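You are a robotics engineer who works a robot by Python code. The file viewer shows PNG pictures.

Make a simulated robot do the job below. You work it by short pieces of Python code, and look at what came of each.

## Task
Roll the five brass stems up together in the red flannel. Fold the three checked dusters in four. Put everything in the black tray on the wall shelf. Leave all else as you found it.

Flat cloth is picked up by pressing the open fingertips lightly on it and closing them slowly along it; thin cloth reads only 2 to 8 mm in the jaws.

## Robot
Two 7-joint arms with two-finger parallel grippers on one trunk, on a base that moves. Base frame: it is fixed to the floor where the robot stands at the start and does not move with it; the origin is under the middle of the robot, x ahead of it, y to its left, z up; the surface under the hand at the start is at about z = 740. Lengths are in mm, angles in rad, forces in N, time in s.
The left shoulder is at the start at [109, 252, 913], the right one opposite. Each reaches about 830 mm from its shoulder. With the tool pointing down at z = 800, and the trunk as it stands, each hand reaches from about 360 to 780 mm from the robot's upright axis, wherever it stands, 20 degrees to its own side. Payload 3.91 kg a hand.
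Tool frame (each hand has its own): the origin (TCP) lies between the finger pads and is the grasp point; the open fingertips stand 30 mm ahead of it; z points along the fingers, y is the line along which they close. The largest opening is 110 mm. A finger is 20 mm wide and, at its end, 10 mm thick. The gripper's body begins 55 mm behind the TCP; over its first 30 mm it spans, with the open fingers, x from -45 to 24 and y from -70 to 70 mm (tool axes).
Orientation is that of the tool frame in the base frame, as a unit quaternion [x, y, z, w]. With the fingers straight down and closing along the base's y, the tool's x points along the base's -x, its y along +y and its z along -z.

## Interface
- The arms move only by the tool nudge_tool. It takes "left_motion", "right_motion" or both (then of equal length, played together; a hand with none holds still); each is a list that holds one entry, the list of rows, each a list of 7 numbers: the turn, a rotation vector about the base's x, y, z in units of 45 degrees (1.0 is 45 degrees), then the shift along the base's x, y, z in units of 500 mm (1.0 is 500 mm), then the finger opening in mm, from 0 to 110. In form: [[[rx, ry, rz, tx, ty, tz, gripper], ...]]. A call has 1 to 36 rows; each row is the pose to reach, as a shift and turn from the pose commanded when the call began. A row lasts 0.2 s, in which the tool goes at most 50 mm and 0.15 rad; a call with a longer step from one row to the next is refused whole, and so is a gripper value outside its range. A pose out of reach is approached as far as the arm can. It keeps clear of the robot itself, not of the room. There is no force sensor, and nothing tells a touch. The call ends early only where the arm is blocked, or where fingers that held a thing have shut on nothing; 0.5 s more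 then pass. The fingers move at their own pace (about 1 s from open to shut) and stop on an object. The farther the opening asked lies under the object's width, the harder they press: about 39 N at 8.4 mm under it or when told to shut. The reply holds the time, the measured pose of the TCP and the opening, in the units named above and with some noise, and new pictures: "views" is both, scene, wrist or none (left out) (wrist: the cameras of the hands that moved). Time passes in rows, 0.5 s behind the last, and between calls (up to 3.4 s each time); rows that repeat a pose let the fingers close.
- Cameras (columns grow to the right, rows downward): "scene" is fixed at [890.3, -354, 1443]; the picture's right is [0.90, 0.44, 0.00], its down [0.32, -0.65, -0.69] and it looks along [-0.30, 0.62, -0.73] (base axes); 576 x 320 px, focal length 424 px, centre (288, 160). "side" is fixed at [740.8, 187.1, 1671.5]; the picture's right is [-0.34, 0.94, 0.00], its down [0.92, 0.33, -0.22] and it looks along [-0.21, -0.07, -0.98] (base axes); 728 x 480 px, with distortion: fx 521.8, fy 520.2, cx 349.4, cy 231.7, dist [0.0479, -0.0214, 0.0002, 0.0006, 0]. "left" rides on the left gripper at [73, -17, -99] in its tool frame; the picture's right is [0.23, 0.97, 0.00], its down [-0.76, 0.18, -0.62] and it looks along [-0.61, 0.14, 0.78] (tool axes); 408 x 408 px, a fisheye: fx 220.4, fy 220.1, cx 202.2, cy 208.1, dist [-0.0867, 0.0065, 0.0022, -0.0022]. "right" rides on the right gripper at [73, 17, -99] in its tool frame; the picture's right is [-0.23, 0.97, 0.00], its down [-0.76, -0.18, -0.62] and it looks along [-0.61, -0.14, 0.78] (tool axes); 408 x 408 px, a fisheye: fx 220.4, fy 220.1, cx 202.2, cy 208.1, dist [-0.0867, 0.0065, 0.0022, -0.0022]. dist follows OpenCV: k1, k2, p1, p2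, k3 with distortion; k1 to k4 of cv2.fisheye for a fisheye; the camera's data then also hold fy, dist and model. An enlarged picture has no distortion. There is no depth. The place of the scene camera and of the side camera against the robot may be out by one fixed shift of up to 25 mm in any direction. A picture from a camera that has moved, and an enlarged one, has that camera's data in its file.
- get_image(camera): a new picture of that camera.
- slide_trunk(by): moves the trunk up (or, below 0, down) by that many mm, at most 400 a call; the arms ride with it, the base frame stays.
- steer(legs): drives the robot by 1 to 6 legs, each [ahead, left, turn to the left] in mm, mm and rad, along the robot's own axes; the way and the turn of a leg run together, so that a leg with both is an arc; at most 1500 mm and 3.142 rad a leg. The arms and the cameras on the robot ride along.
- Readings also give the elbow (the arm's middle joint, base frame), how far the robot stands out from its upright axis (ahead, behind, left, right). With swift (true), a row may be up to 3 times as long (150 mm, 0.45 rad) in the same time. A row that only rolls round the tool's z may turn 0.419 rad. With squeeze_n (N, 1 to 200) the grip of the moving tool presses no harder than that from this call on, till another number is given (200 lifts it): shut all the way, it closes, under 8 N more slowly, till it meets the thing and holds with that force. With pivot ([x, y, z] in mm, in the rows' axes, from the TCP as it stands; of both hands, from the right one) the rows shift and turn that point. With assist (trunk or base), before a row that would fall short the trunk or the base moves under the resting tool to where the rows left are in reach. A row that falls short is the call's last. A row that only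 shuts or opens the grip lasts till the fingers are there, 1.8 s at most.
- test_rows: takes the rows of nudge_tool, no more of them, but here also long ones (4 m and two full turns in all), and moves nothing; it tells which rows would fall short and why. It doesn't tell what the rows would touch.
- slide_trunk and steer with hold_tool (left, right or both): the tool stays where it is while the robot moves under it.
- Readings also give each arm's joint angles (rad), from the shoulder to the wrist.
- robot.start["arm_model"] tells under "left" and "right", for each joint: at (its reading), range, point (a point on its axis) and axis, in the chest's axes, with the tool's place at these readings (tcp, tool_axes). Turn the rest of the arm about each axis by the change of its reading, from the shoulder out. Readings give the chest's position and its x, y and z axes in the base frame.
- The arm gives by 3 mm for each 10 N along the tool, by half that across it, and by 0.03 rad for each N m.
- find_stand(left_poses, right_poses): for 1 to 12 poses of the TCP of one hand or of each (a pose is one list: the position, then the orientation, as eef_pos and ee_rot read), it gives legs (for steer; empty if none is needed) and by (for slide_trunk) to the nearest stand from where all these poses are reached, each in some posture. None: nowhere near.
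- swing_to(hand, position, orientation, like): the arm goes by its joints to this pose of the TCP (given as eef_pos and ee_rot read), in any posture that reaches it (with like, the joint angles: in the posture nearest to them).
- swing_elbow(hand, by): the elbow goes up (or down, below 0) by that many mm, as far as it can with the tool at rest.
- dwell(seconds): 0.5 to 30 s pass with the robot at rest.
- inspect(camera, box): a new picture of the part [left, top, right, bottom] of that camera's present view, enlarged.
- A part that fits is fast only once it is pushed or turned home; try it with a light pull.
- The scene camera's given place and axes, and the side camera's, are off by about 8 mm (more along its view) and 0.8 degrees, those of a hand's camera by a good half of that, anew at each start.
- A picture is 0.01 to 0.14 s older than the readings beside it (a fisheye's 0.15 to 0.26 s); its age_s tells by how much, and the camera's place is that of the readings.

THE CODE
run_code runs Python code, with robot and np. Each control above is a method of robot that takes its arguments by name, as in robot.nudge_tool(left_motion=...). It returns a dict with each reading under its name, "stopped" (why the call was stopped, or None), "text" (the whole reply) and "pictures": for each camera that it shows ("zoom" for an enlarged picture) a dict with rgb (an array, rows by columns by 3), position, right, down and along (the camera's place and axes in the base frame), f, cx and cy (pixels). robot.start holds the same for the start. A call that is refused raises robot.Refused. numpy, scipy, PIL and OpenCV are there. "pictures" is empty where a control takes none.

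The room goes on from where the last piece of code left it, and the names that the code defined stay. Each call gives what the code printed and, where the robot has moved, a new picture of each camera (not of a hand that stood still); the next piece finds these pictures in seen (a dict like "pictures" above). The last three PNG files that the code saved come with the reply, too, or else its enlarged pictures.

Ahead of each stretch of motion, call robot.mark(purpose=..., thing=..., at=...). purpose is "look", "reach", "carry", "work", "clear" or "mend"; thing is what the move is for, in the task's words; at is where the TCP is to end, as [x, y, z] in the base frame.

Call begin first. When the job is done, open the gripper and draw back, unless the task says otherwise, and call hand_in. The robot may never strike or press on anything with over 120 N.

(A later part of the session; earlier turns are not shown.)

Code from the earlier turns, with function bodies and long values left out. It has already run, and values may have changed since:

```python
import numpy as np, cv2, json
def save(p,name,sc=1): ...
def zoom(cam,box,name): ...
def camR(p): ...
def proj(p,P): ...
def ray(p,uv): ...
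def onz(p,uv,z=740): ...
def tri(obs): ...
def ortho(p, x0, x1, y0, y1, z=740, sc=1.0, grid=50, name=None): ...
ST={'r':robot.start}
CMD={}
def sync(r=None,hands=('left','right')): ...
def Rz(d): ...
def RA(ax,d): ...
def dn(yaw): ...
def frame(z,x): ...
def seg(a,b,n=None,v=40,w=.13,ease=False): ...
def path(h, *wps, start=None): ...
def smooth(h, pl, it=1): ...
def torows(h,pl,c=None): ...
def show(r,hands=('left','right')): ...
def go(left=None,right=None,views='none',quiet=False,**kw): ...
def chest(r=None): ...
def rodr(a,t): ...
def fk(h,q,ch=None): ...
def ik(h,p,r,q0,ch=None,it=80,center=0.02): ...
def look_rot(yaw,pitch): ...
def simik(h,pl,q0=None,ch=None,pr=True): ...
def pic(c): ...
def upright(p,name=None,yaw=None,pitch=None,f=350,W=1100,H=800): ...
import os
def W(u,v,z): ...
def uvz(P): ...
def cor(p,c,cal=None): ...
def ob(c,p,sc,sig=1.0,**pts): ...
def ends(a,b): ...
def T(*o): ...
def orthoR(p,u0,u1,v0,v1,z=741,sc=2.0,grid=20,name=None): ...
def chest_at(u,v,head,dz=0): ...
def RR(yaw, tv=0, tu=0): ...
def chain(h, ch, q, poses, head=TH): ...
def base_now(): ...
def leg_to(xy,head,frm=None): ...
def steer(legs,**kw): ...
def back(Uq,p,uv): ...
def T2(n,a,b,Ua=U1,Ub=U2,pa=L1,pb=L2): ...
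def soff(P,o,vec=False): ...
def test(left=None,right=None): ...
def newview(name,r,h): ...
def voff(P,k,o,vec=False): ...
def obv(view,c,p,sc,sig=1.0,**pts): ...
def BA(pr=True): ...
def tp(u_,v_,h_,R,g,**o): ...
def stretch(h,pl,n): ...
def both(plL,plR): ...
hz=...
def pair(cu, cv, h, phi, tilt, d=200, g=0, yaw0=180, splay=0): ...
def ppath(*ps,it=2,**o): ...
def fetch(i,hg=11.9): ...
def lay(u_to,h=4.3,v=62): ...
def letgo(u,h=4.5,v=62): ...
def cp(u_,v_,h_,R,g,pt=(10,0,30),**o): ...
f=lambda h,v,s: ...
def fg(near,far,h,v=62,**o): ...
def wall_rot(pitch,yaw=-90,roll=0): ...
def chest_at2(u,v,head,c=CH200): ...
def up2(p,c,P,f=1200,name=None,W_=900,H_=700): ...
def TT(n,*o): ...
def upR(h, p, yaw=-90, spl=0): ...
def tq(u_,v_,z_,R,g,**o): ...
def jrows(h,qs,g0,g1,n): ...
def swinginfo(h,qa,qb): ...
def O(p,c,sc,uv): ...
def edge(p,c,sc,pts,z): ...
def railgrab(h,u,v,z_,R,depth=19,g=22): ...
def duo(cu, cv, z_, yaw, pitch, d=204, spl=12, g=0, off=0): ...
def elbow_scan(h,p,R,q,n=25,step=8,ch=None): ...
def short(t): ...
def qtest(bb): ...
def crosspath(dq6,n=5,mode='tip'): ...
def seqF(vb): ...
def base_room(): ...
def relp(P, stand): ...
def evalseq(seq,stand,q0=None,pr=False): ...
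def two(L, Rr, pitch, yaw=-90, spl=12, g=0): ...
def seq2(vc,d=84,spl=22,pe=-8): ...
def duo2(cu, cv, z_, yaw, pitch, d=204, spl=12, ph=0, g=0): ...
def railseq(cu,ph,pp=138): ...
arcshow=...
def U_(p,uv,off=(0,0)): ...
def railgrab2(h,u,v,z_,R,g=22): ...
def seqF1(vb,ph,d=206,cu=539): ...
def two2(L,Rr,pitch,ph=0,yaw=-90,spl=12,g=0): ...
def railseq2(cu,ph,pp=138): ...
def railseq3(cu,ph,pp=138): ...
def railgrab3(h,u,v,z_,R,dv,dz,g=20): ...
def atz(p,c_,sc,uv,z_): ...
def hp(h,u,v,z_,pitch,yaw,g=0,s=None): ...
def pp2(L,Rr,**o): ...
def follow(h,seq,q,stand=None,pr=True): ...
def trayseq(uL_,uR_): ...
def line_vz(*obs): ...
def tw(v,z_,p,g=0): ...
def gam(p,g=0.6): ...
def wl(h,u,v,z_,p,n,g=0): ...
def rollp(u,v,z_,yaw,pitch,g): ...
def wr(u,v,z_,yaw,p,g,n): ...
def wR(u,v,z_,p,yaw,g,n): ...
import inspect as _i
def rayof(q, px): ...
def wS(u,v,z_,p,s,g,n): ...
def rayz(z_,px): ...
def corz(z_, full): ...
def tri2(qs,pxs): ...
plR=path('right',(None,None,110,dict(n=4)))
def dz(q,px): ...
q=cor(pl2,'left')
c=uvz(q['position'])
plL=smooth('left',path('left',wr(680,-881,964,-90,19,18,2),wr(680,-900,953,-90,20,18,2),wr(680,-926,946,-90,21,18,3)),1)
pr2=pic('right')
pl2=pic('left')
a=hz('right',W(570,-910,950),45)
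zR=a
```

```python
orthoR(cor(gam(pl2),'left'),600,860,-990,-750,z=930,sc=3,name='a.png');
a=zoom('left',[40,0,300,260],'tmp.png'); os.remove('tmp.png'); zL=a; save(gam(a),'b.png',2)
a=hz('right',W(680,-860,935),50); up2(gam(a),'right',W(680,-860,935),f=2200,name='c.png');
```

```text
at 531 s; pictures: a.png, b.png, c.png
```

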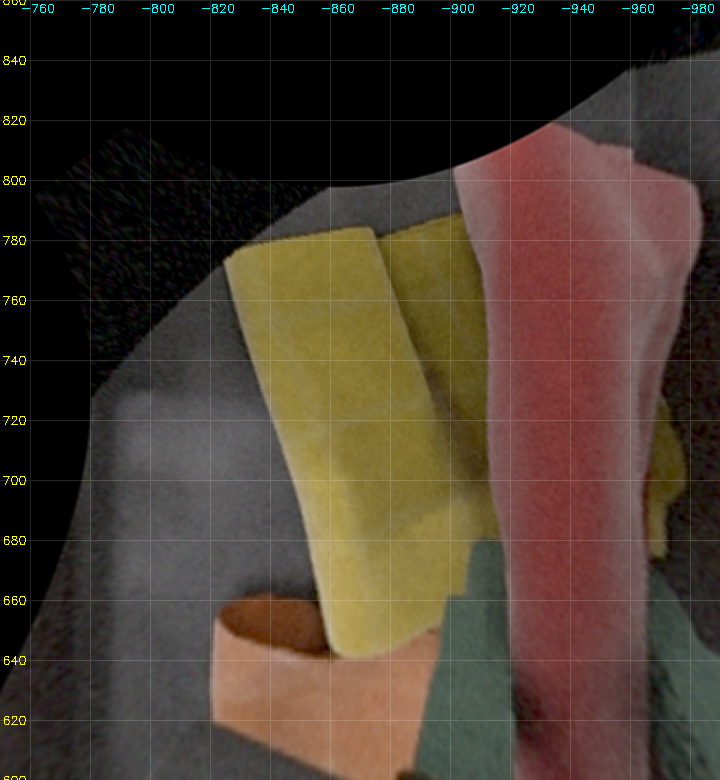

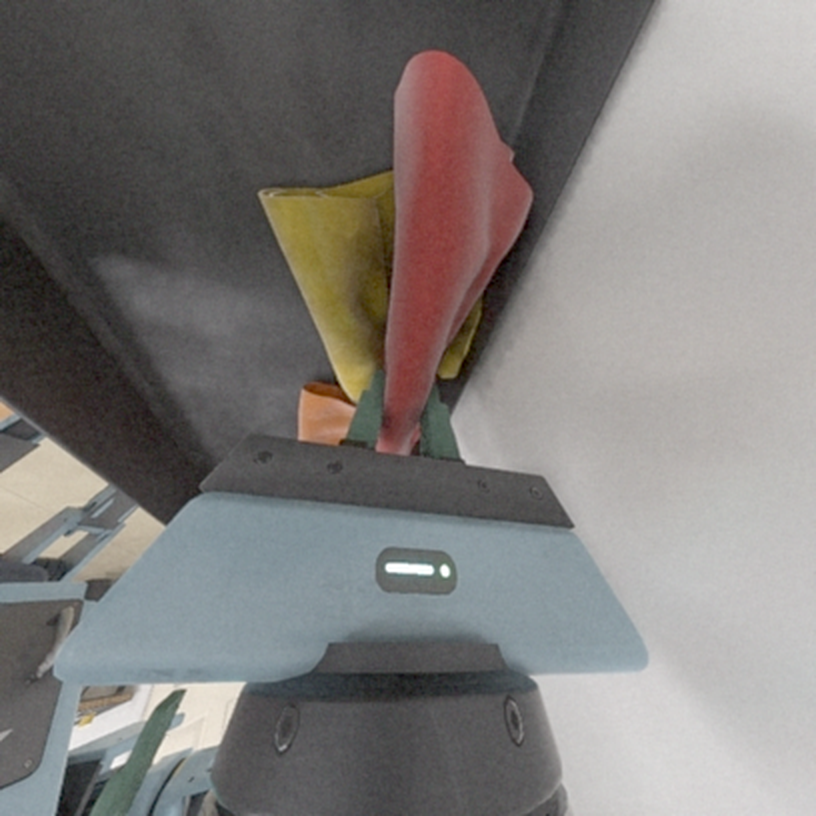

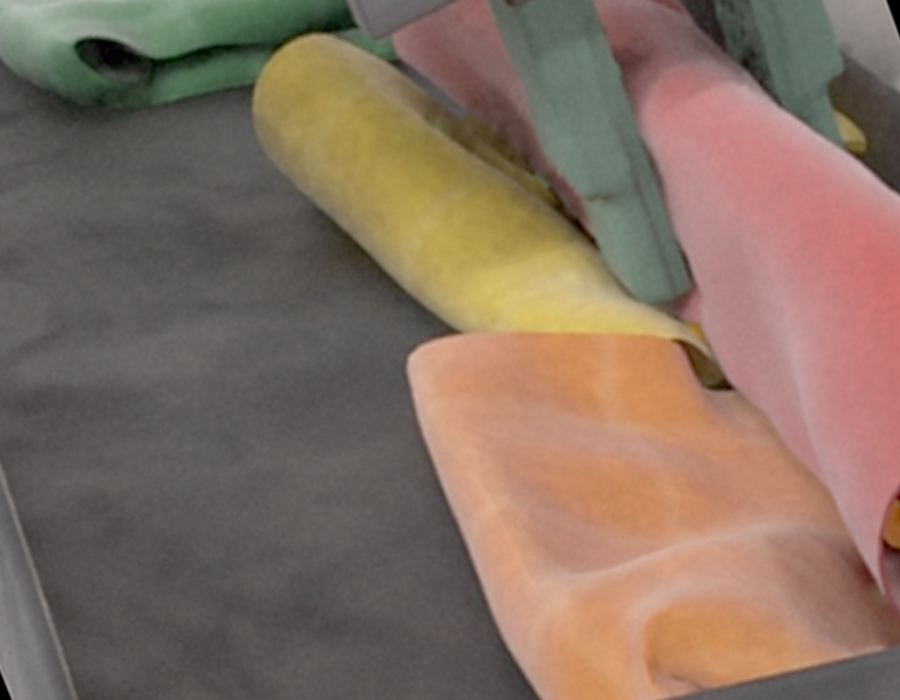

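```python
r=ST['r']; print(uvz(np.array(r['left_eef_pos'])).round(1), CMD['left'][0].round(1), CMD['left'][2])
plL=path('left',wr(680,-920,949,-90,21,18,1),wr(680,-887,950,-90,20,18,4))
robot.mark(purpose='mend',thing='yellow and orange checked dusters',at=[float(x) for x in plL[-1][0]])
r=go(left=plL)
pr2=pic('right'); pl2=pic('left')
orthoR(cor(gam(pl2),'left'),600,860,-990,-750,z=930,sc=3,name='a.png');
save(gam(pl2),'b.png',2)
a=hz('right',W(620,-860,935),60); up2(gam(a),'right',W(620,-860,935),f=1500,name='c.png');
```

```text
[ 678.  -916.1  977.2] [  458.5 -1044.    974. ] 18.0
left [  466.  -1007.6   977.6] err [-1.1 -1.2 -0.6] 0.005 grip 26.4 q [2.121, 0.325, -1.473, 1.019, 1.492, -1.335, -1.428]
t 532.8 stopped None chest [136.6, -431.9, 1116.5]
at 533 s; pictures: scene, left, side, a.png, b.png, c.png
```

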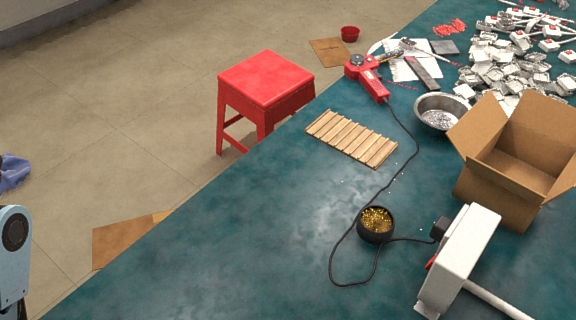

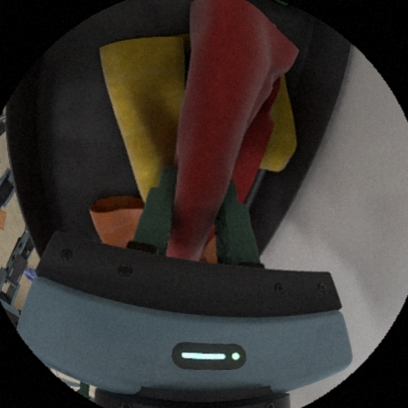

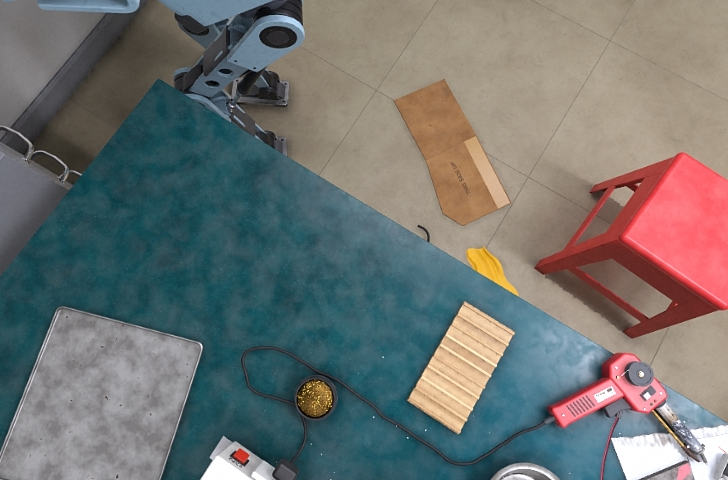

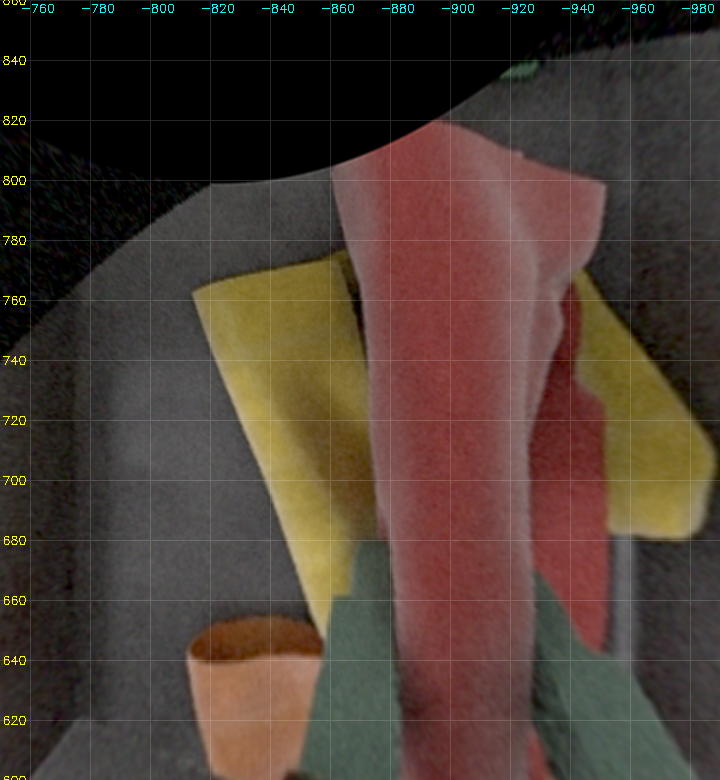

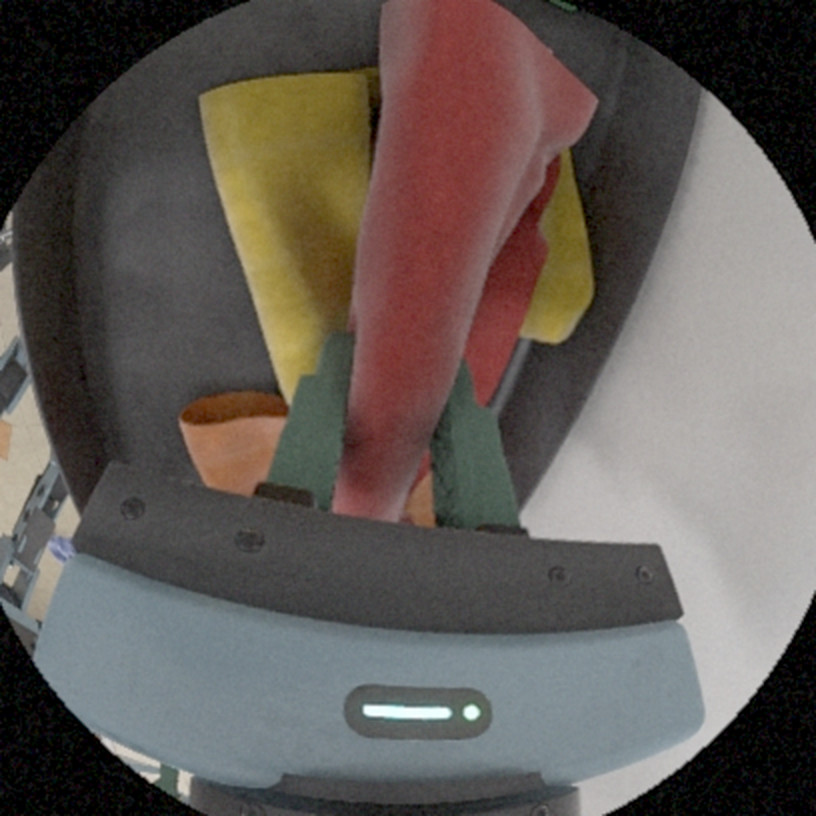

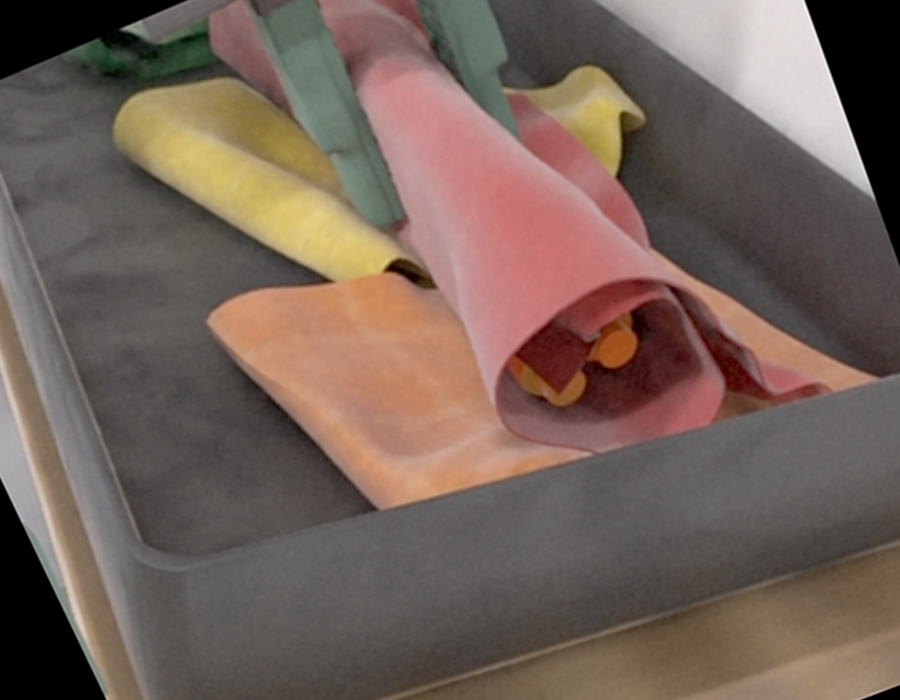

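```python
plL=smooth('left',path('left',wr(680,-888,975,-90,20,12,2),wr(686,-884,1015,-90,18,12,2),wr(740,-835,1050,-89,15,12,3)),1)
robot.mark(purpose='mend',thing='red flannel roll, lifted off the dusters',at=[float(x) for x in plL[-1][0]])
r=go(left=plL)
pr2=pic('right'); pl2=pic('left')
orthoR(cor(gam(pl2),'left'),520,900,-990,-750,z=928,sc=2.5,name='a.png');
save(gam(pl2),'b.png',2)
a=hz('right',W(650,-860,950),70); zR=a; up2(gam(a),'right',W(650,-860,950),f=1400,name='c.png');
```

```text
left [ 535.1 -973.  1078.8] err [-1.4 -1.5 -0.2] 0.001 grip 25.5 q [2.272, 0.382, -1.415, 0.899, 1.573, -1.597, -1.58]
t 535.4 stopped None chest [136.2, -431.5, 1118.8]
at 536 s; pictures: scene, left, side, a.png, b.png, c.png
```

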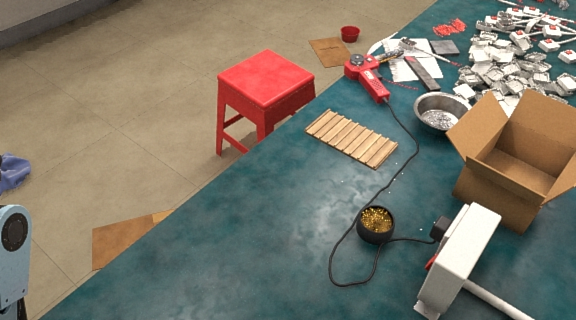

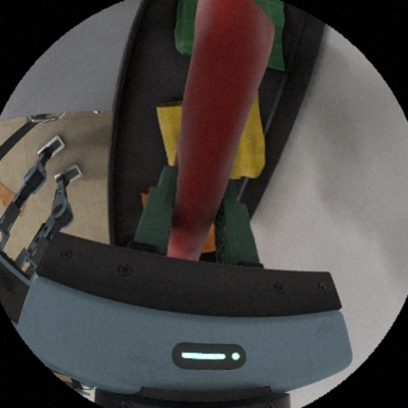

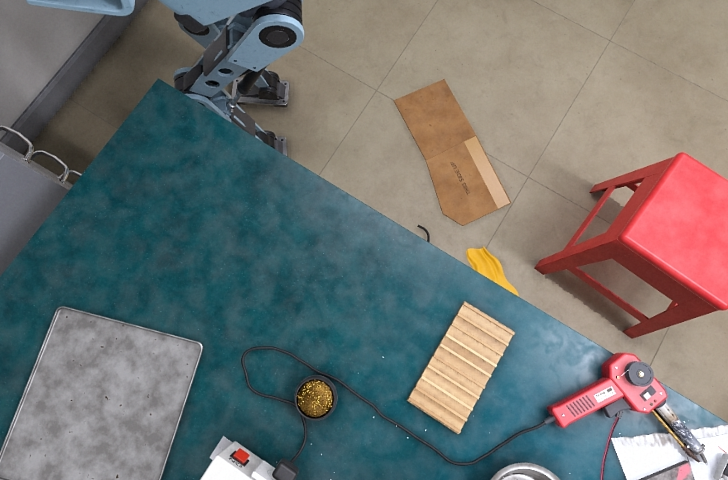

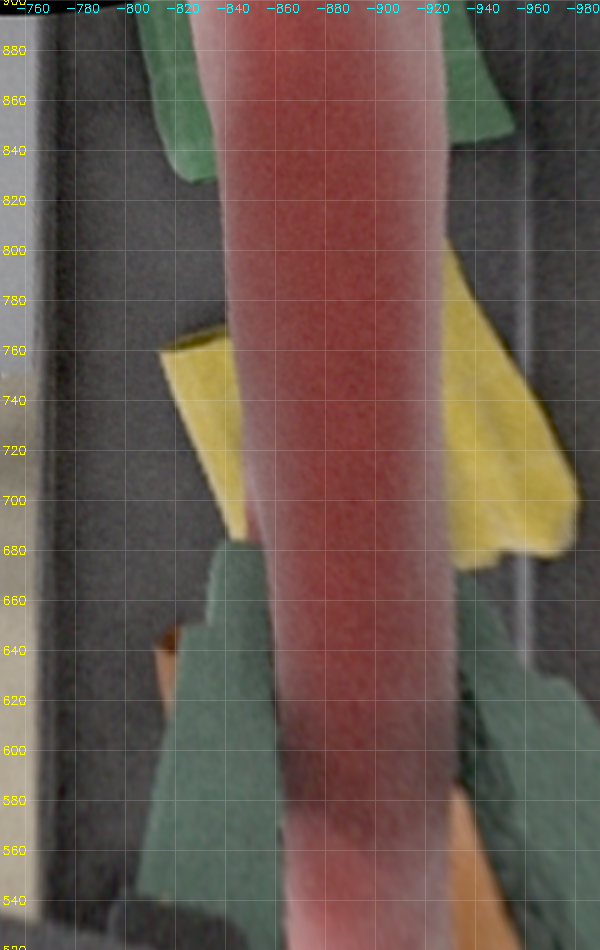

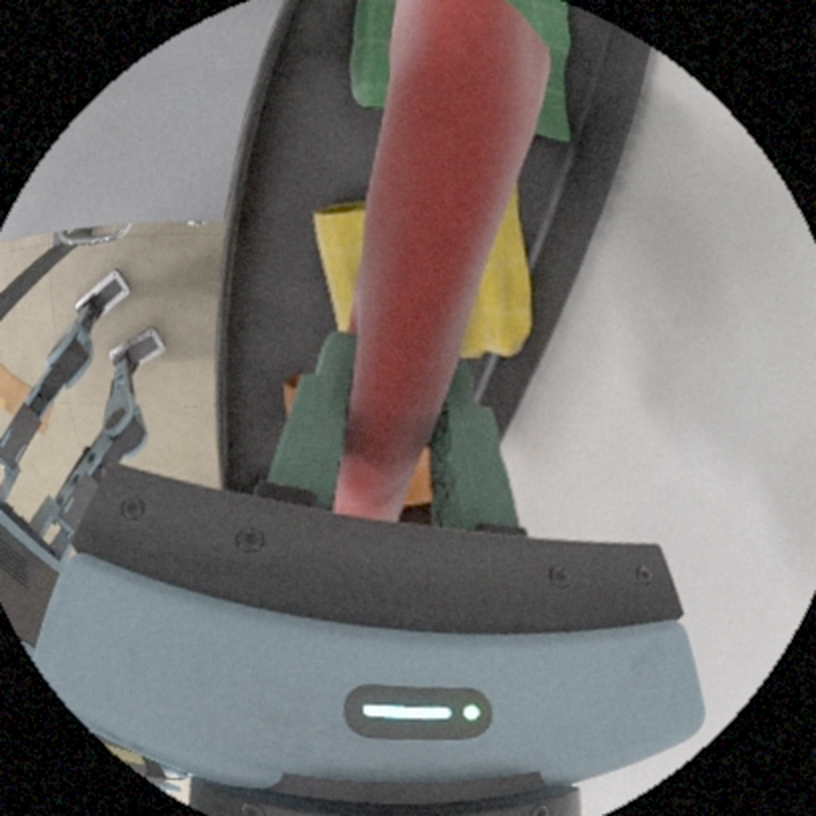

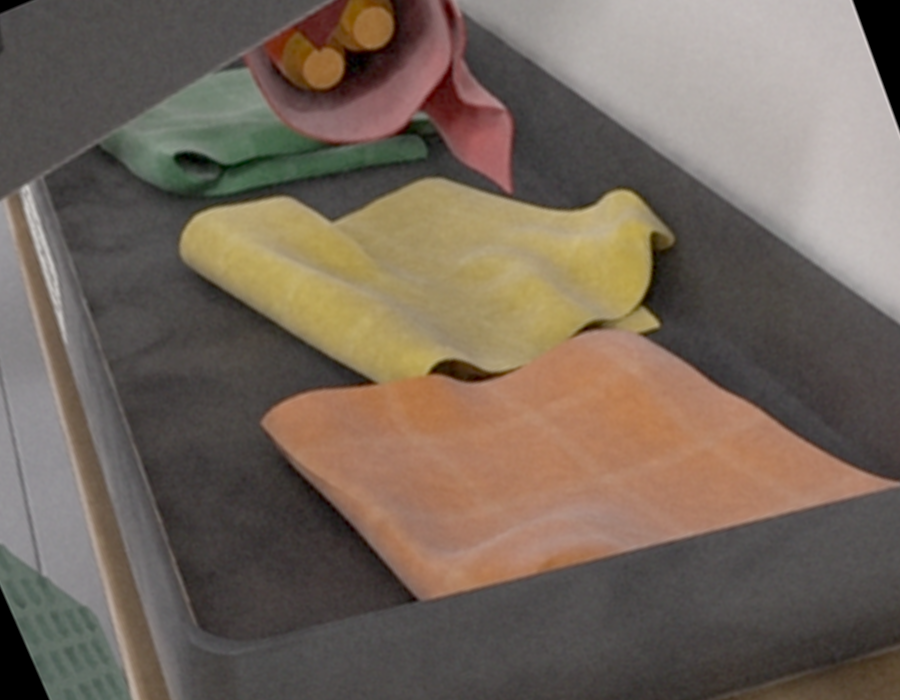

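```python
orthoR(corz(gam(zR),pr2),520,900,-990,-750,z=928,sc=2.5,name='a.png');
plL=smooth('left',path('left',wr(820,-795,1075,-86,13,12,3),wr(880,-775,1085,-84,12,12,3)),2)
plR=smooth('right',path('right',wS(540,-812,1062,22,20,110,3),wS(640,-835,1045,18,16,110,4)),2)
bb=both(plL,plR); qtest(bb)
for h in bb: follow(h,[{h:tuple(p)} for p in bb[h][2::2]],np.array([v for k,v in ST['r'].items() if k.startswith(h) and 'joint' in k][0]))
```

```text
7 left hand would fall short: row 7 (row 7: the arm is stretched | right hand would fall short: row 7 (row 7: the arm would meet the robot's body
   left [(0, 0.34, [704, -476, 1188]), (0, 0.31, [692, -487, 1197]), (22, 0.24, [684, -494, 1201])] [ 2.3  0.3 -1.3  0.3  1.4 -1.7 -2. ]
   right [(0, 0.43, [175, -827, 1185]), (0, 0.39, [224, -796, 1184]), (0, 0.16, [279, -743, 1180])] [ 2.3 -0.2 -1.4  0.8  1.3 -1.5 -0.1]
at 536 s; pictures: scene, side, a.png
```

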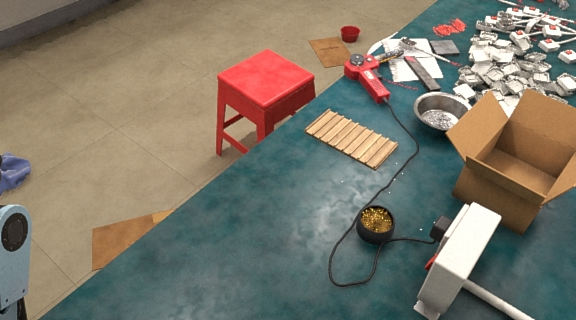

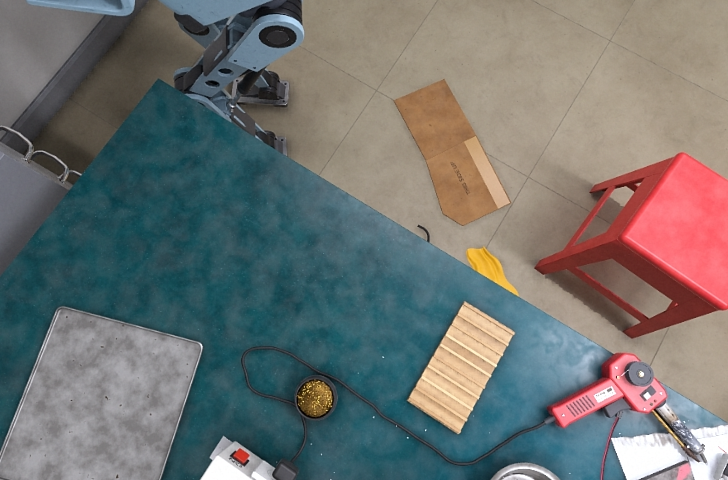

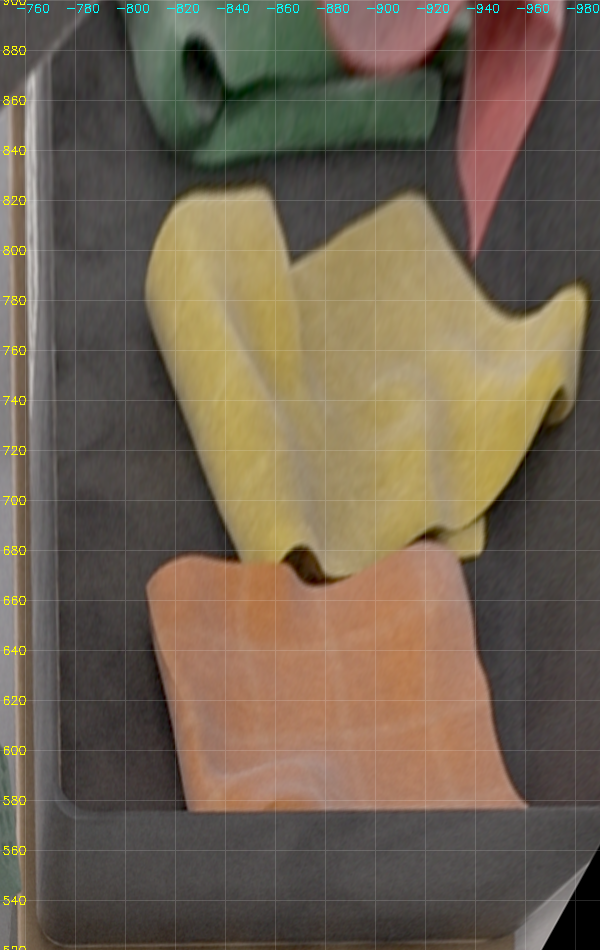

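```python
import io,contextlib,re
def q1(h,pl):
    with contextlib.redirect_stdout(io.StringIO()): t=test(**{h:pl})
    if 'every row' in t['text']: return 'ok'
    m=re.search(r'fall short: row (\d+).*?\(row \d+: ([^.;)]*)',t['text']); return (m.group(1)+' '+m.group(2)) if m else t['text'][:100]
for yaw,p,s in [(-90,20,22),(-90,20,32),(-75,20,22),(-75,25,28),(-65,25,22),(-65,20,30),(-50,30,10)]:
    H=lambda u,v,z_,n: (*hp('right',u,v,z_,p,yaw,110,s=s),dict(n=n))
    pl=path('right',H(560,-820,1050,4),H(670,-870,1010,4),H(700,-910,932,3),H(695,-830,932,3),H(690,-805,932,1))
    print(yaw,p,s,q1('right',pl))
```

```text
-90 20 22 8 the arm would meet the robot's body
-90 20 32 ok
-75 20 22 9 the arm would meet the robot's body
-75 25 28 11 the arm would meet the robot's body
-65 25 22 10 the arm would meet the robot's body
-65 20 30 11 the arm would meet the robot's body
-50 30 10 10 the arm would meet the robot's body
at 536 s; pictures: scene, side
```

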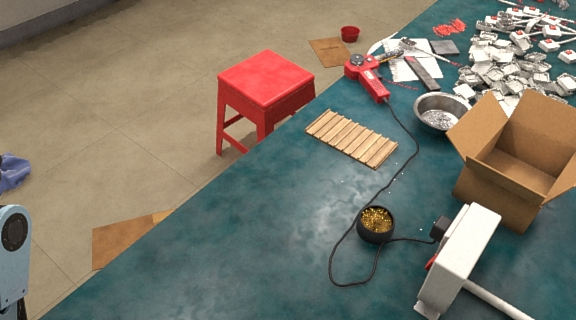

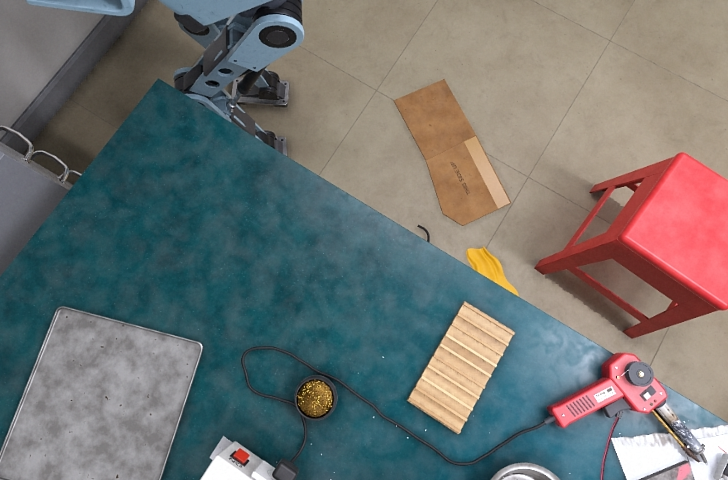

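```python
plL=smooth('left',path('left',wr(800,-785,1078,-86,13,12,3),wr(845,-742,1095,-82,10,12,3)),2)
plR=smooth('right',path('right',wS(520,-812,1060,22,26,100,3),wS(610,-840,1040,16,31,80,3),wS(660,-862,1015,12,32,70,2)),2)
bb=both(plL,plR); ok=qtest(bb)
for p_ in (4,8,12):
    H=lambda u,v,z_,n: wS(u,v,z_,p_,32,70,n)
    print(p_,q1('right',plR+path('right',H(700,-910,932,3),H(695,-830,932,3),H(690,-805,932,1),start=plR[-1])))
if ok:
    robot.mark(purpose='mend',thing='yellow checked duster',at=[float(x) for x in plR[-1][0]])
    r=go(**bb)
    prD=pic('right'); pl2=pic('left')
    save(gam(prD),'a.png',2); save(gam(pl2),'b.png',2)
    a=hz('right',W(715,-890,935),80); zD=a; up2(gam(a),'right',W(715,-890,935),f=1100,name='c.png');
```

```text
8 every row is in reach
4 11 the arm would meet the robot's body
8 11 the arm would meet the robot's body
12 11 the arm would meet the robot's body
left [ 657.2 -908.5 1124.8] err [-1.3 -1.8  0.3] 0.005 grip 25.8 q [2.379, 0.52, -1.45, 0.759, 1.585, -1.775, -1.733]
right [ 435.4 -980.  1039. ] err [-1.2 -1.1 -0.9] 0.003 grip 69.9 q [2.117, -0.072, -1.299, 0.937, 1.262, -1.244, -0.068]
t 538.5 stopped None chest [136.5, -431.6, 1117.7]
at 539 s; pictures: scene, right, left, side, a.png, b.png, c.png
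```

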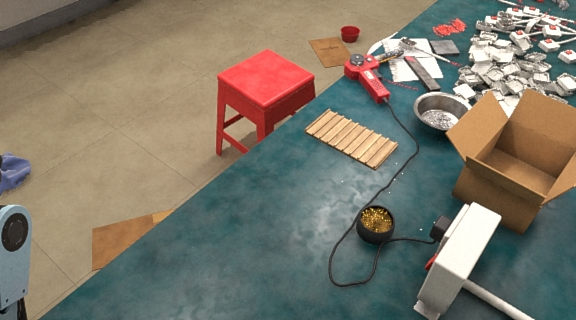

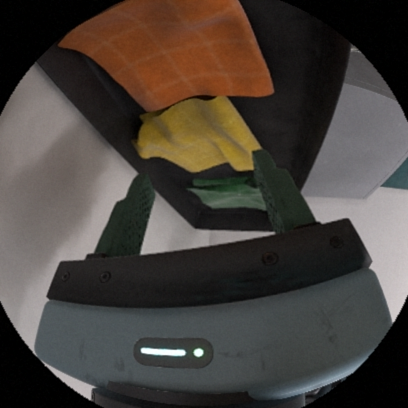

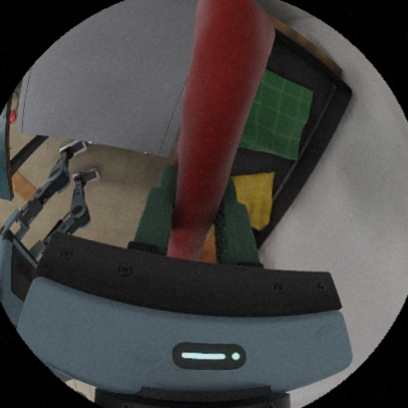

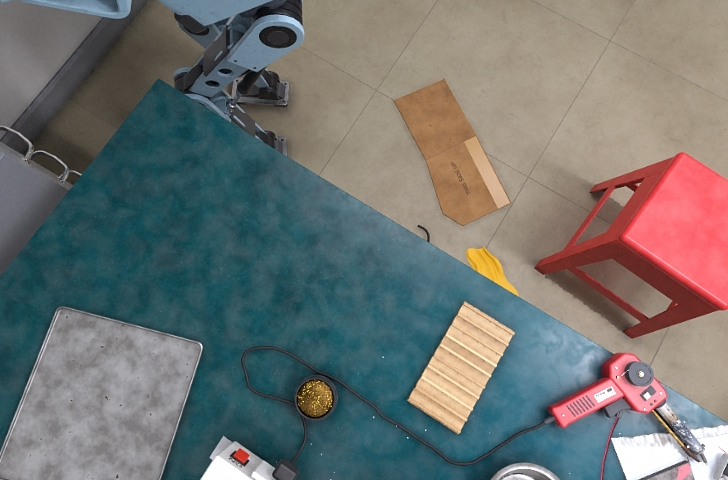

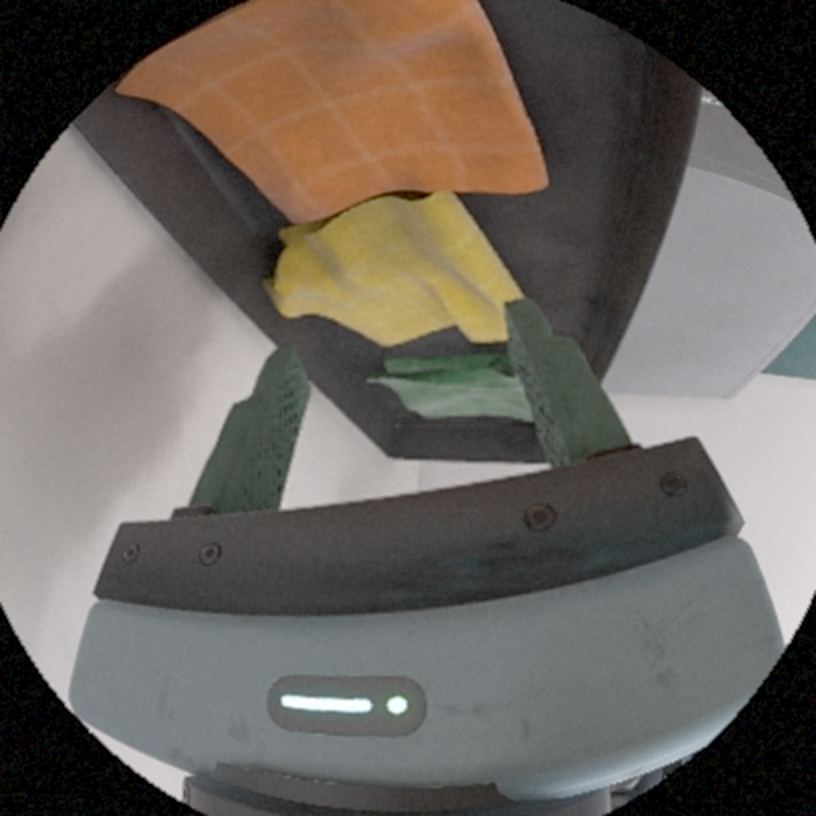

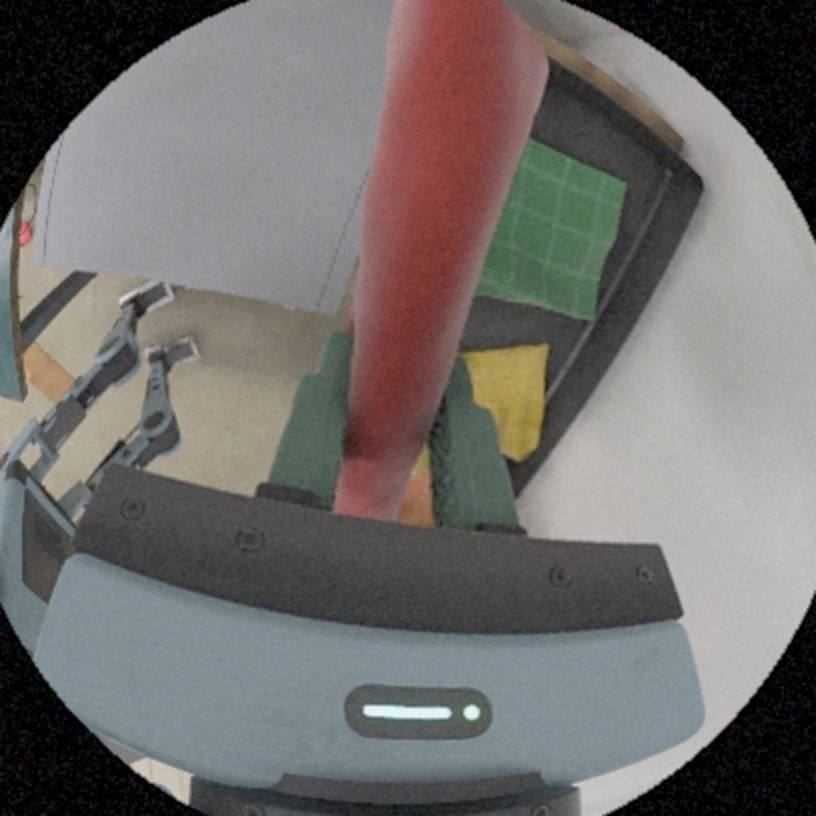

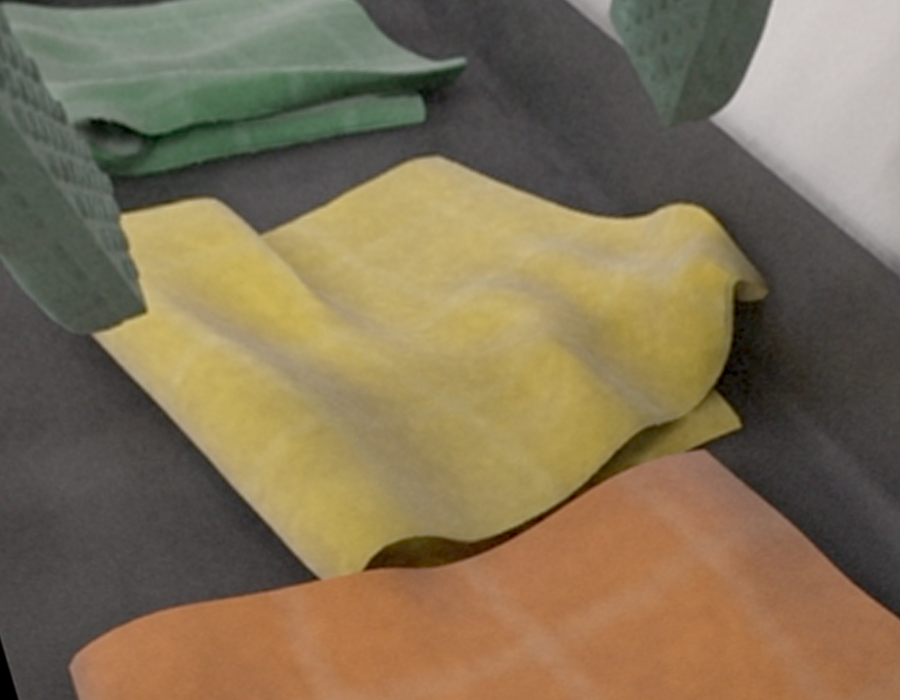

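```python
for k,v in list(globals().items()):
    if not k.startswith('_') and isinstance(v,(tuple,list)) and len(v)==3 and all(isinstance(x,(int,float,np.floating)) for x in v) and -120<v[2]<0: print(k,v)
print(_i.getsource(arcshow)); print(ST['r']['stands out'])
save(gam(zR),'a.png',2); save(gam(zD),'b.png',2)
orthoR(corz(gam(zD),prD),560,860,-990,-750,z=926,sc=3,name='c.png');
```

```text
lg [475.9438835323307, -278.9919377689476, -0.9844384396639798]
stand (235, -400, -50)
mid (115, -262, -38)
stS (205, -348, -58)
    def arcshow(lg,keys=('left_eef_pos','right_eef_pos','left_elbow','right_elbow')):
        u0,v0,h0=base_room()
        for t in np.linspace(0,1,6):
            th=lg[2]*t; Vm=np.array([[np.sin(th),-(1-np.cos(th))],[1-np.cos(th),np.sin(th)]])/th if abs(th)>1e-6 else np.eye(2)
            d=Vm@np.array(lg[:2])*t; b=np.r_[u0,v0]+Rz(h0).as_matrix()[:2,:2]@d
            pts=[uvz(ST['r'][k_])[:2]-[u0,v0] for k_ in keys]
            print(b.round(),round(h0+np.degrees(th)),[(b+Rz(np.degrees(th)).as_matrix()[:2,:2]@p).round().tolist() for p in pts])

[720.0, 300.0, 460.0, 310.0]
at 539 s; pictures: a.png, b.png, c.png
```

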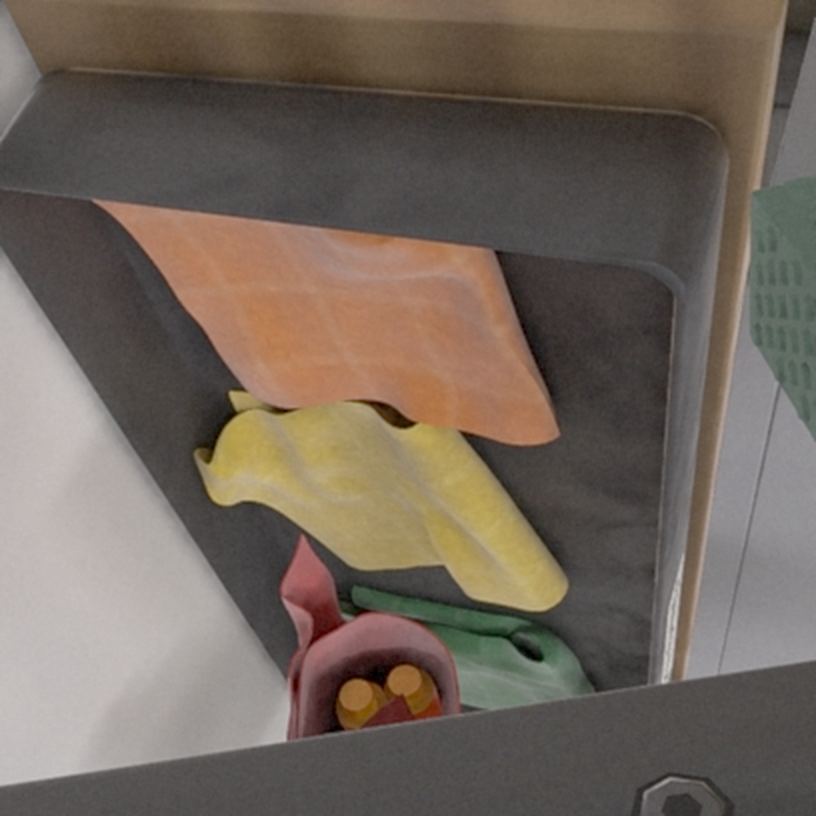

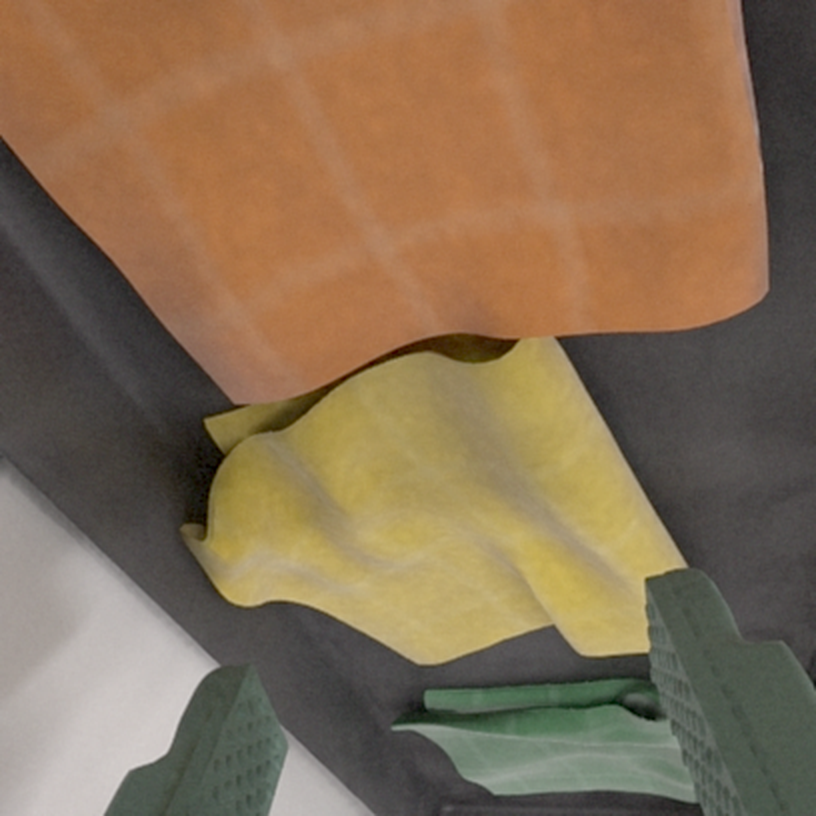

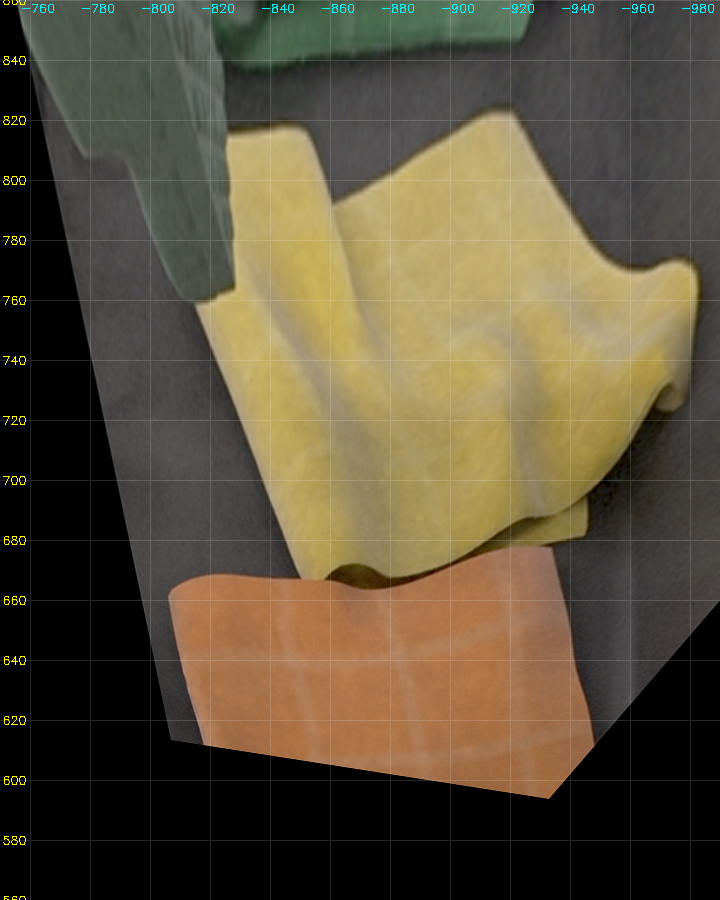

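```python
qs=[corz(zR,pr2),corz(zD,prD)]
for nm,a_,b_ in [('bottom corner',(229,392),(203,418)),('top corner',(193,451),(180,528)),('arch',(215,503),(240,605)),('far back',(360,569),(428,665)),('mouth',(405,428),(480,362)),('far tube',(480,598),(580,655)),('wave',(275,413),(275,432)),('or fold',(560,436),(768,295)),('or back',(248,394),(233,403)),('green bottom',(352,588),(425,692)),('green top',(338,601),(390,727))]:
    print(nm,tri2(qs,[np.array(a_)/2,np.array(b_)/2]))
def relpl(h,pl,stand): return [list(relp({h:tuple(p)},stand)[h]) for p in pl]
for stand in [(235,-400,-50),(250,-410,-54),(255,-410,-58),(201.6,-346.5,-46)]:
    out=[]
    for p_,s_ in [(12,20),(15,25),(20,25)]:
        H=lambda u,v,z_,n: wS(u,v,z_,p_,s_,0,n)
        pl=path('right',H(665,-880,1000,3),H(690,-930,932,3),H(685,-840,932,3),H(690,-800,932,2))
        out.append(q1('right',relpl('right',pl,stand)))
    pl=path('left',wr(740,-835,1050,-89,15,12,4),wr(680,-900,1000,-90,20,12,3),wr(680,-934,940,-90,22,12,3))
    print(stand,out,q1('left',relpl('left',pl,stand)))
```

```text
bottom corner (array([ 678., -942.,  929.]), [0.4, 0.4])
top corner (array([ 697., -955.,  949.]), [0.0, 0.0])
arch (array([ 726., -951.,  955.]), [0.6, 0.6])
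far back (array([ 829., -917.,  924.]), [1.5, 1.5])
mouth (array([ 662., -863.,  939.]), [2.2, 2.2])
far tube (array([ 815., -851.,  929.]), [2.2, 2.2])
wave (array([ 682., -922.,  932.]), [1.1, 1.1])
or fold (array([ 656., -806.,  934.]), [0.6, 0.6])
or back (array([ 671., -929.,  933.]), [0.1, 0.1])
green bottom (array([ 844., -922.,  930.]), [0.9, 0.9])
green top (array([ 1147., -1036.,   819.]), [3.0, 3.0])
(235, -400, -50) ['ok', 'ok', 'ok'] 5 the arm would meet the other arm
(250, -410, -54) ['ok', 'ok', 'ok'] 6 the arm would meet the other arm
(255, -410, -58) ['ok', 'ok', 'ok'] 8 the arm would meet the other arm
(201.6, -346.5, -46) ['ok', 'ok', 'ok'] 1 the arm is stretched
at 539 s; pictures: scene, side
```

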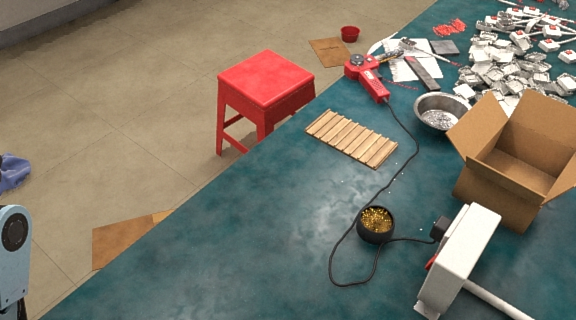

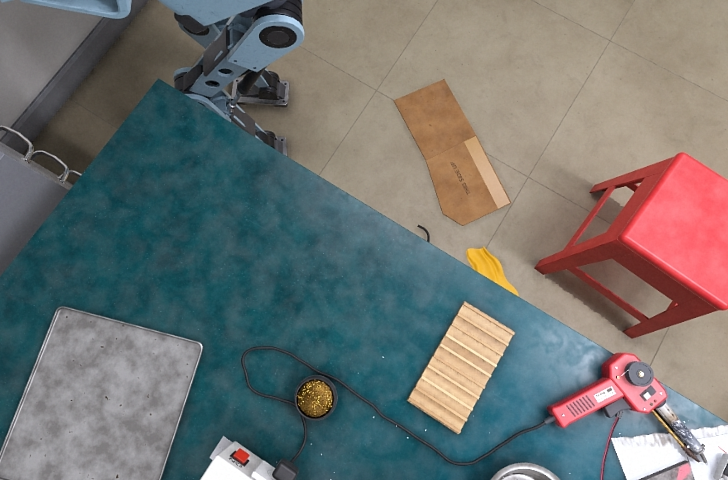

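```python
jq=lambda h: np.array([v for k,v in ST['r'].items() if k.startswith(h) and 'joint' in k][0])
for stand in [(235,-400,-50),(235,-395,-54),(232,-385,-54)]:
    print(stand)
    H=lambda u,v,z_,p_=12,s_=20,g=0: dict(right=hp('right',u,v,z_,p_,-90,g,s=s_))
    follow('right',[H(660,-862,1015,12,32),H(690,-930,932,18),H(685,-840,932),H(690,-800,932,8),H(600,-800,932,8),H(600,-780,1040,20),H(480,-720,1070,25),H(450,-680,1080,25)],jq('right'),stand)
    Lq=lambda *a: dict(left=rollp(*a))
    follow('left',[Lq(870,-740,1095,-82,10,12),Lq(740,-835,1050,-89,15,12),Lq(680,-900,1000,-90,20,12),Lq(680,-934,940,-90,22,12),Lq(680,-900,1040,-90,22,12)],jq('left'),stand)
    pl=path('right',wS(665,-880,1000,14,22,0,3),wS(690,-930,932,18,22,0,3),wS(685,-840,932,12,22,0,3),wS(700,-800,932,6,20,0,2))
    print(q1('right',relpl('right',pl,stand)))
    plR=path('right',wS(560,-760,1060,20,22,110,4),wS(470,-700,1075,25,22,110,4),wS(470,-700,1075,25,22,110,6))
    plL=path('left',wr(850,-750,1090,-84,12,12,4),wr(740,-835,1050,-89,15,12,4),wr(680,-900,1000,-90,20,12,3),wr(680,-934,940,-90,22,12,3))
    qtest(dict(left=relpl('left',plL,stand),right=relpl('right',plR,stand)))
```

```text
(235, -400, -50)
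   right [(0, 0.65, [255, -903, 1121]), (0, 0.47, [307, -866, 1104]), (0, 0.46, [310, -863, 1100]), (0, 0.42, [320, -854, 1098]), (0, 0.54, [250, -906, 1098]), (0, 0.37, [273, -881, 1184]), (0, 0.27, [227, -885, 1247]), (0, 0.26, [232, -867, 1273])] [ 2.6  0.2 -1.4  2.3  1.7 -1.7  1.1]
   left [(0, 0.24, [760, -434, 1200]), (0, 0.43, [738, -481, 1178]), (0, 0.58, [709, -523, 1150]), (0, 0.5, [689, -545, 1115]), (0, 0.55, [708, -521, 1163])] [ 2.2  0.2 -1.4  1.1  1.5 -1.5 -1.4]
ok
14 every row is in reach
(235, -395, -54)
   right [(0, 0.56, [250, -882, 1122]), (0, 0.34, [308, -835, 1106]), (0, 0.35, [306, -838, 1101]), (0, 0.31, [314, -830, 1100]), (0, 0.55, [241, -887, 1097]), (0, 0.39, [262, -864, 1182]), (0, 0.29, [210, -872, 1242]), (0, 0.28, [214, -856, 1267])] [ 2.6  0.2 -1.4  2.2  1.6 -1.7  1. ]
   left [(0, 0.23, [776, -430, 1196]), (0, 0.42, [753, -482, 1176]), (0, 0.59, [725, -525, 1149]), (0, 0.61, [708, -546, 1114]), (0, 0.54, [724, -524, 1161])] [ 2.2  0.3 -1.4  1.2  1.5 -1.5 -1.3]
ok
14 every row is in reach
(232, -385, -54)
   right [(0, 0.55, [248, -871, 1122]), (0, 0.32, [310, -821, 1106]), (0, 0.34, [304, -827, 1101]), (0, 0.31, [312, -819, 1099]), (0, 0.56, [238, -877, 1096]), (0, 0.4, [258, -855, 1179]), (0, 0.29, [204, -866, 1238]), (0, 0.28, [206, -851, 1263])] [ 2.5  0.2 -1.4  2.2  1.6 -1.7  1. ]
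   left [(0, 0.23, [766, -433, 1198]), (0, 0.42, [743, -482, 1176]), (0, 0.59, [714, -524, 1149]), (0, 0.57, [695, -545, 1114]), (0, 0.54, [713, -522, 1162])] [ 2.2  0.3 -1.4  1.1  1.5 -1.5 -1.4]
ok
14 every row is in reach
at 539 s; pictures: scene, side
```

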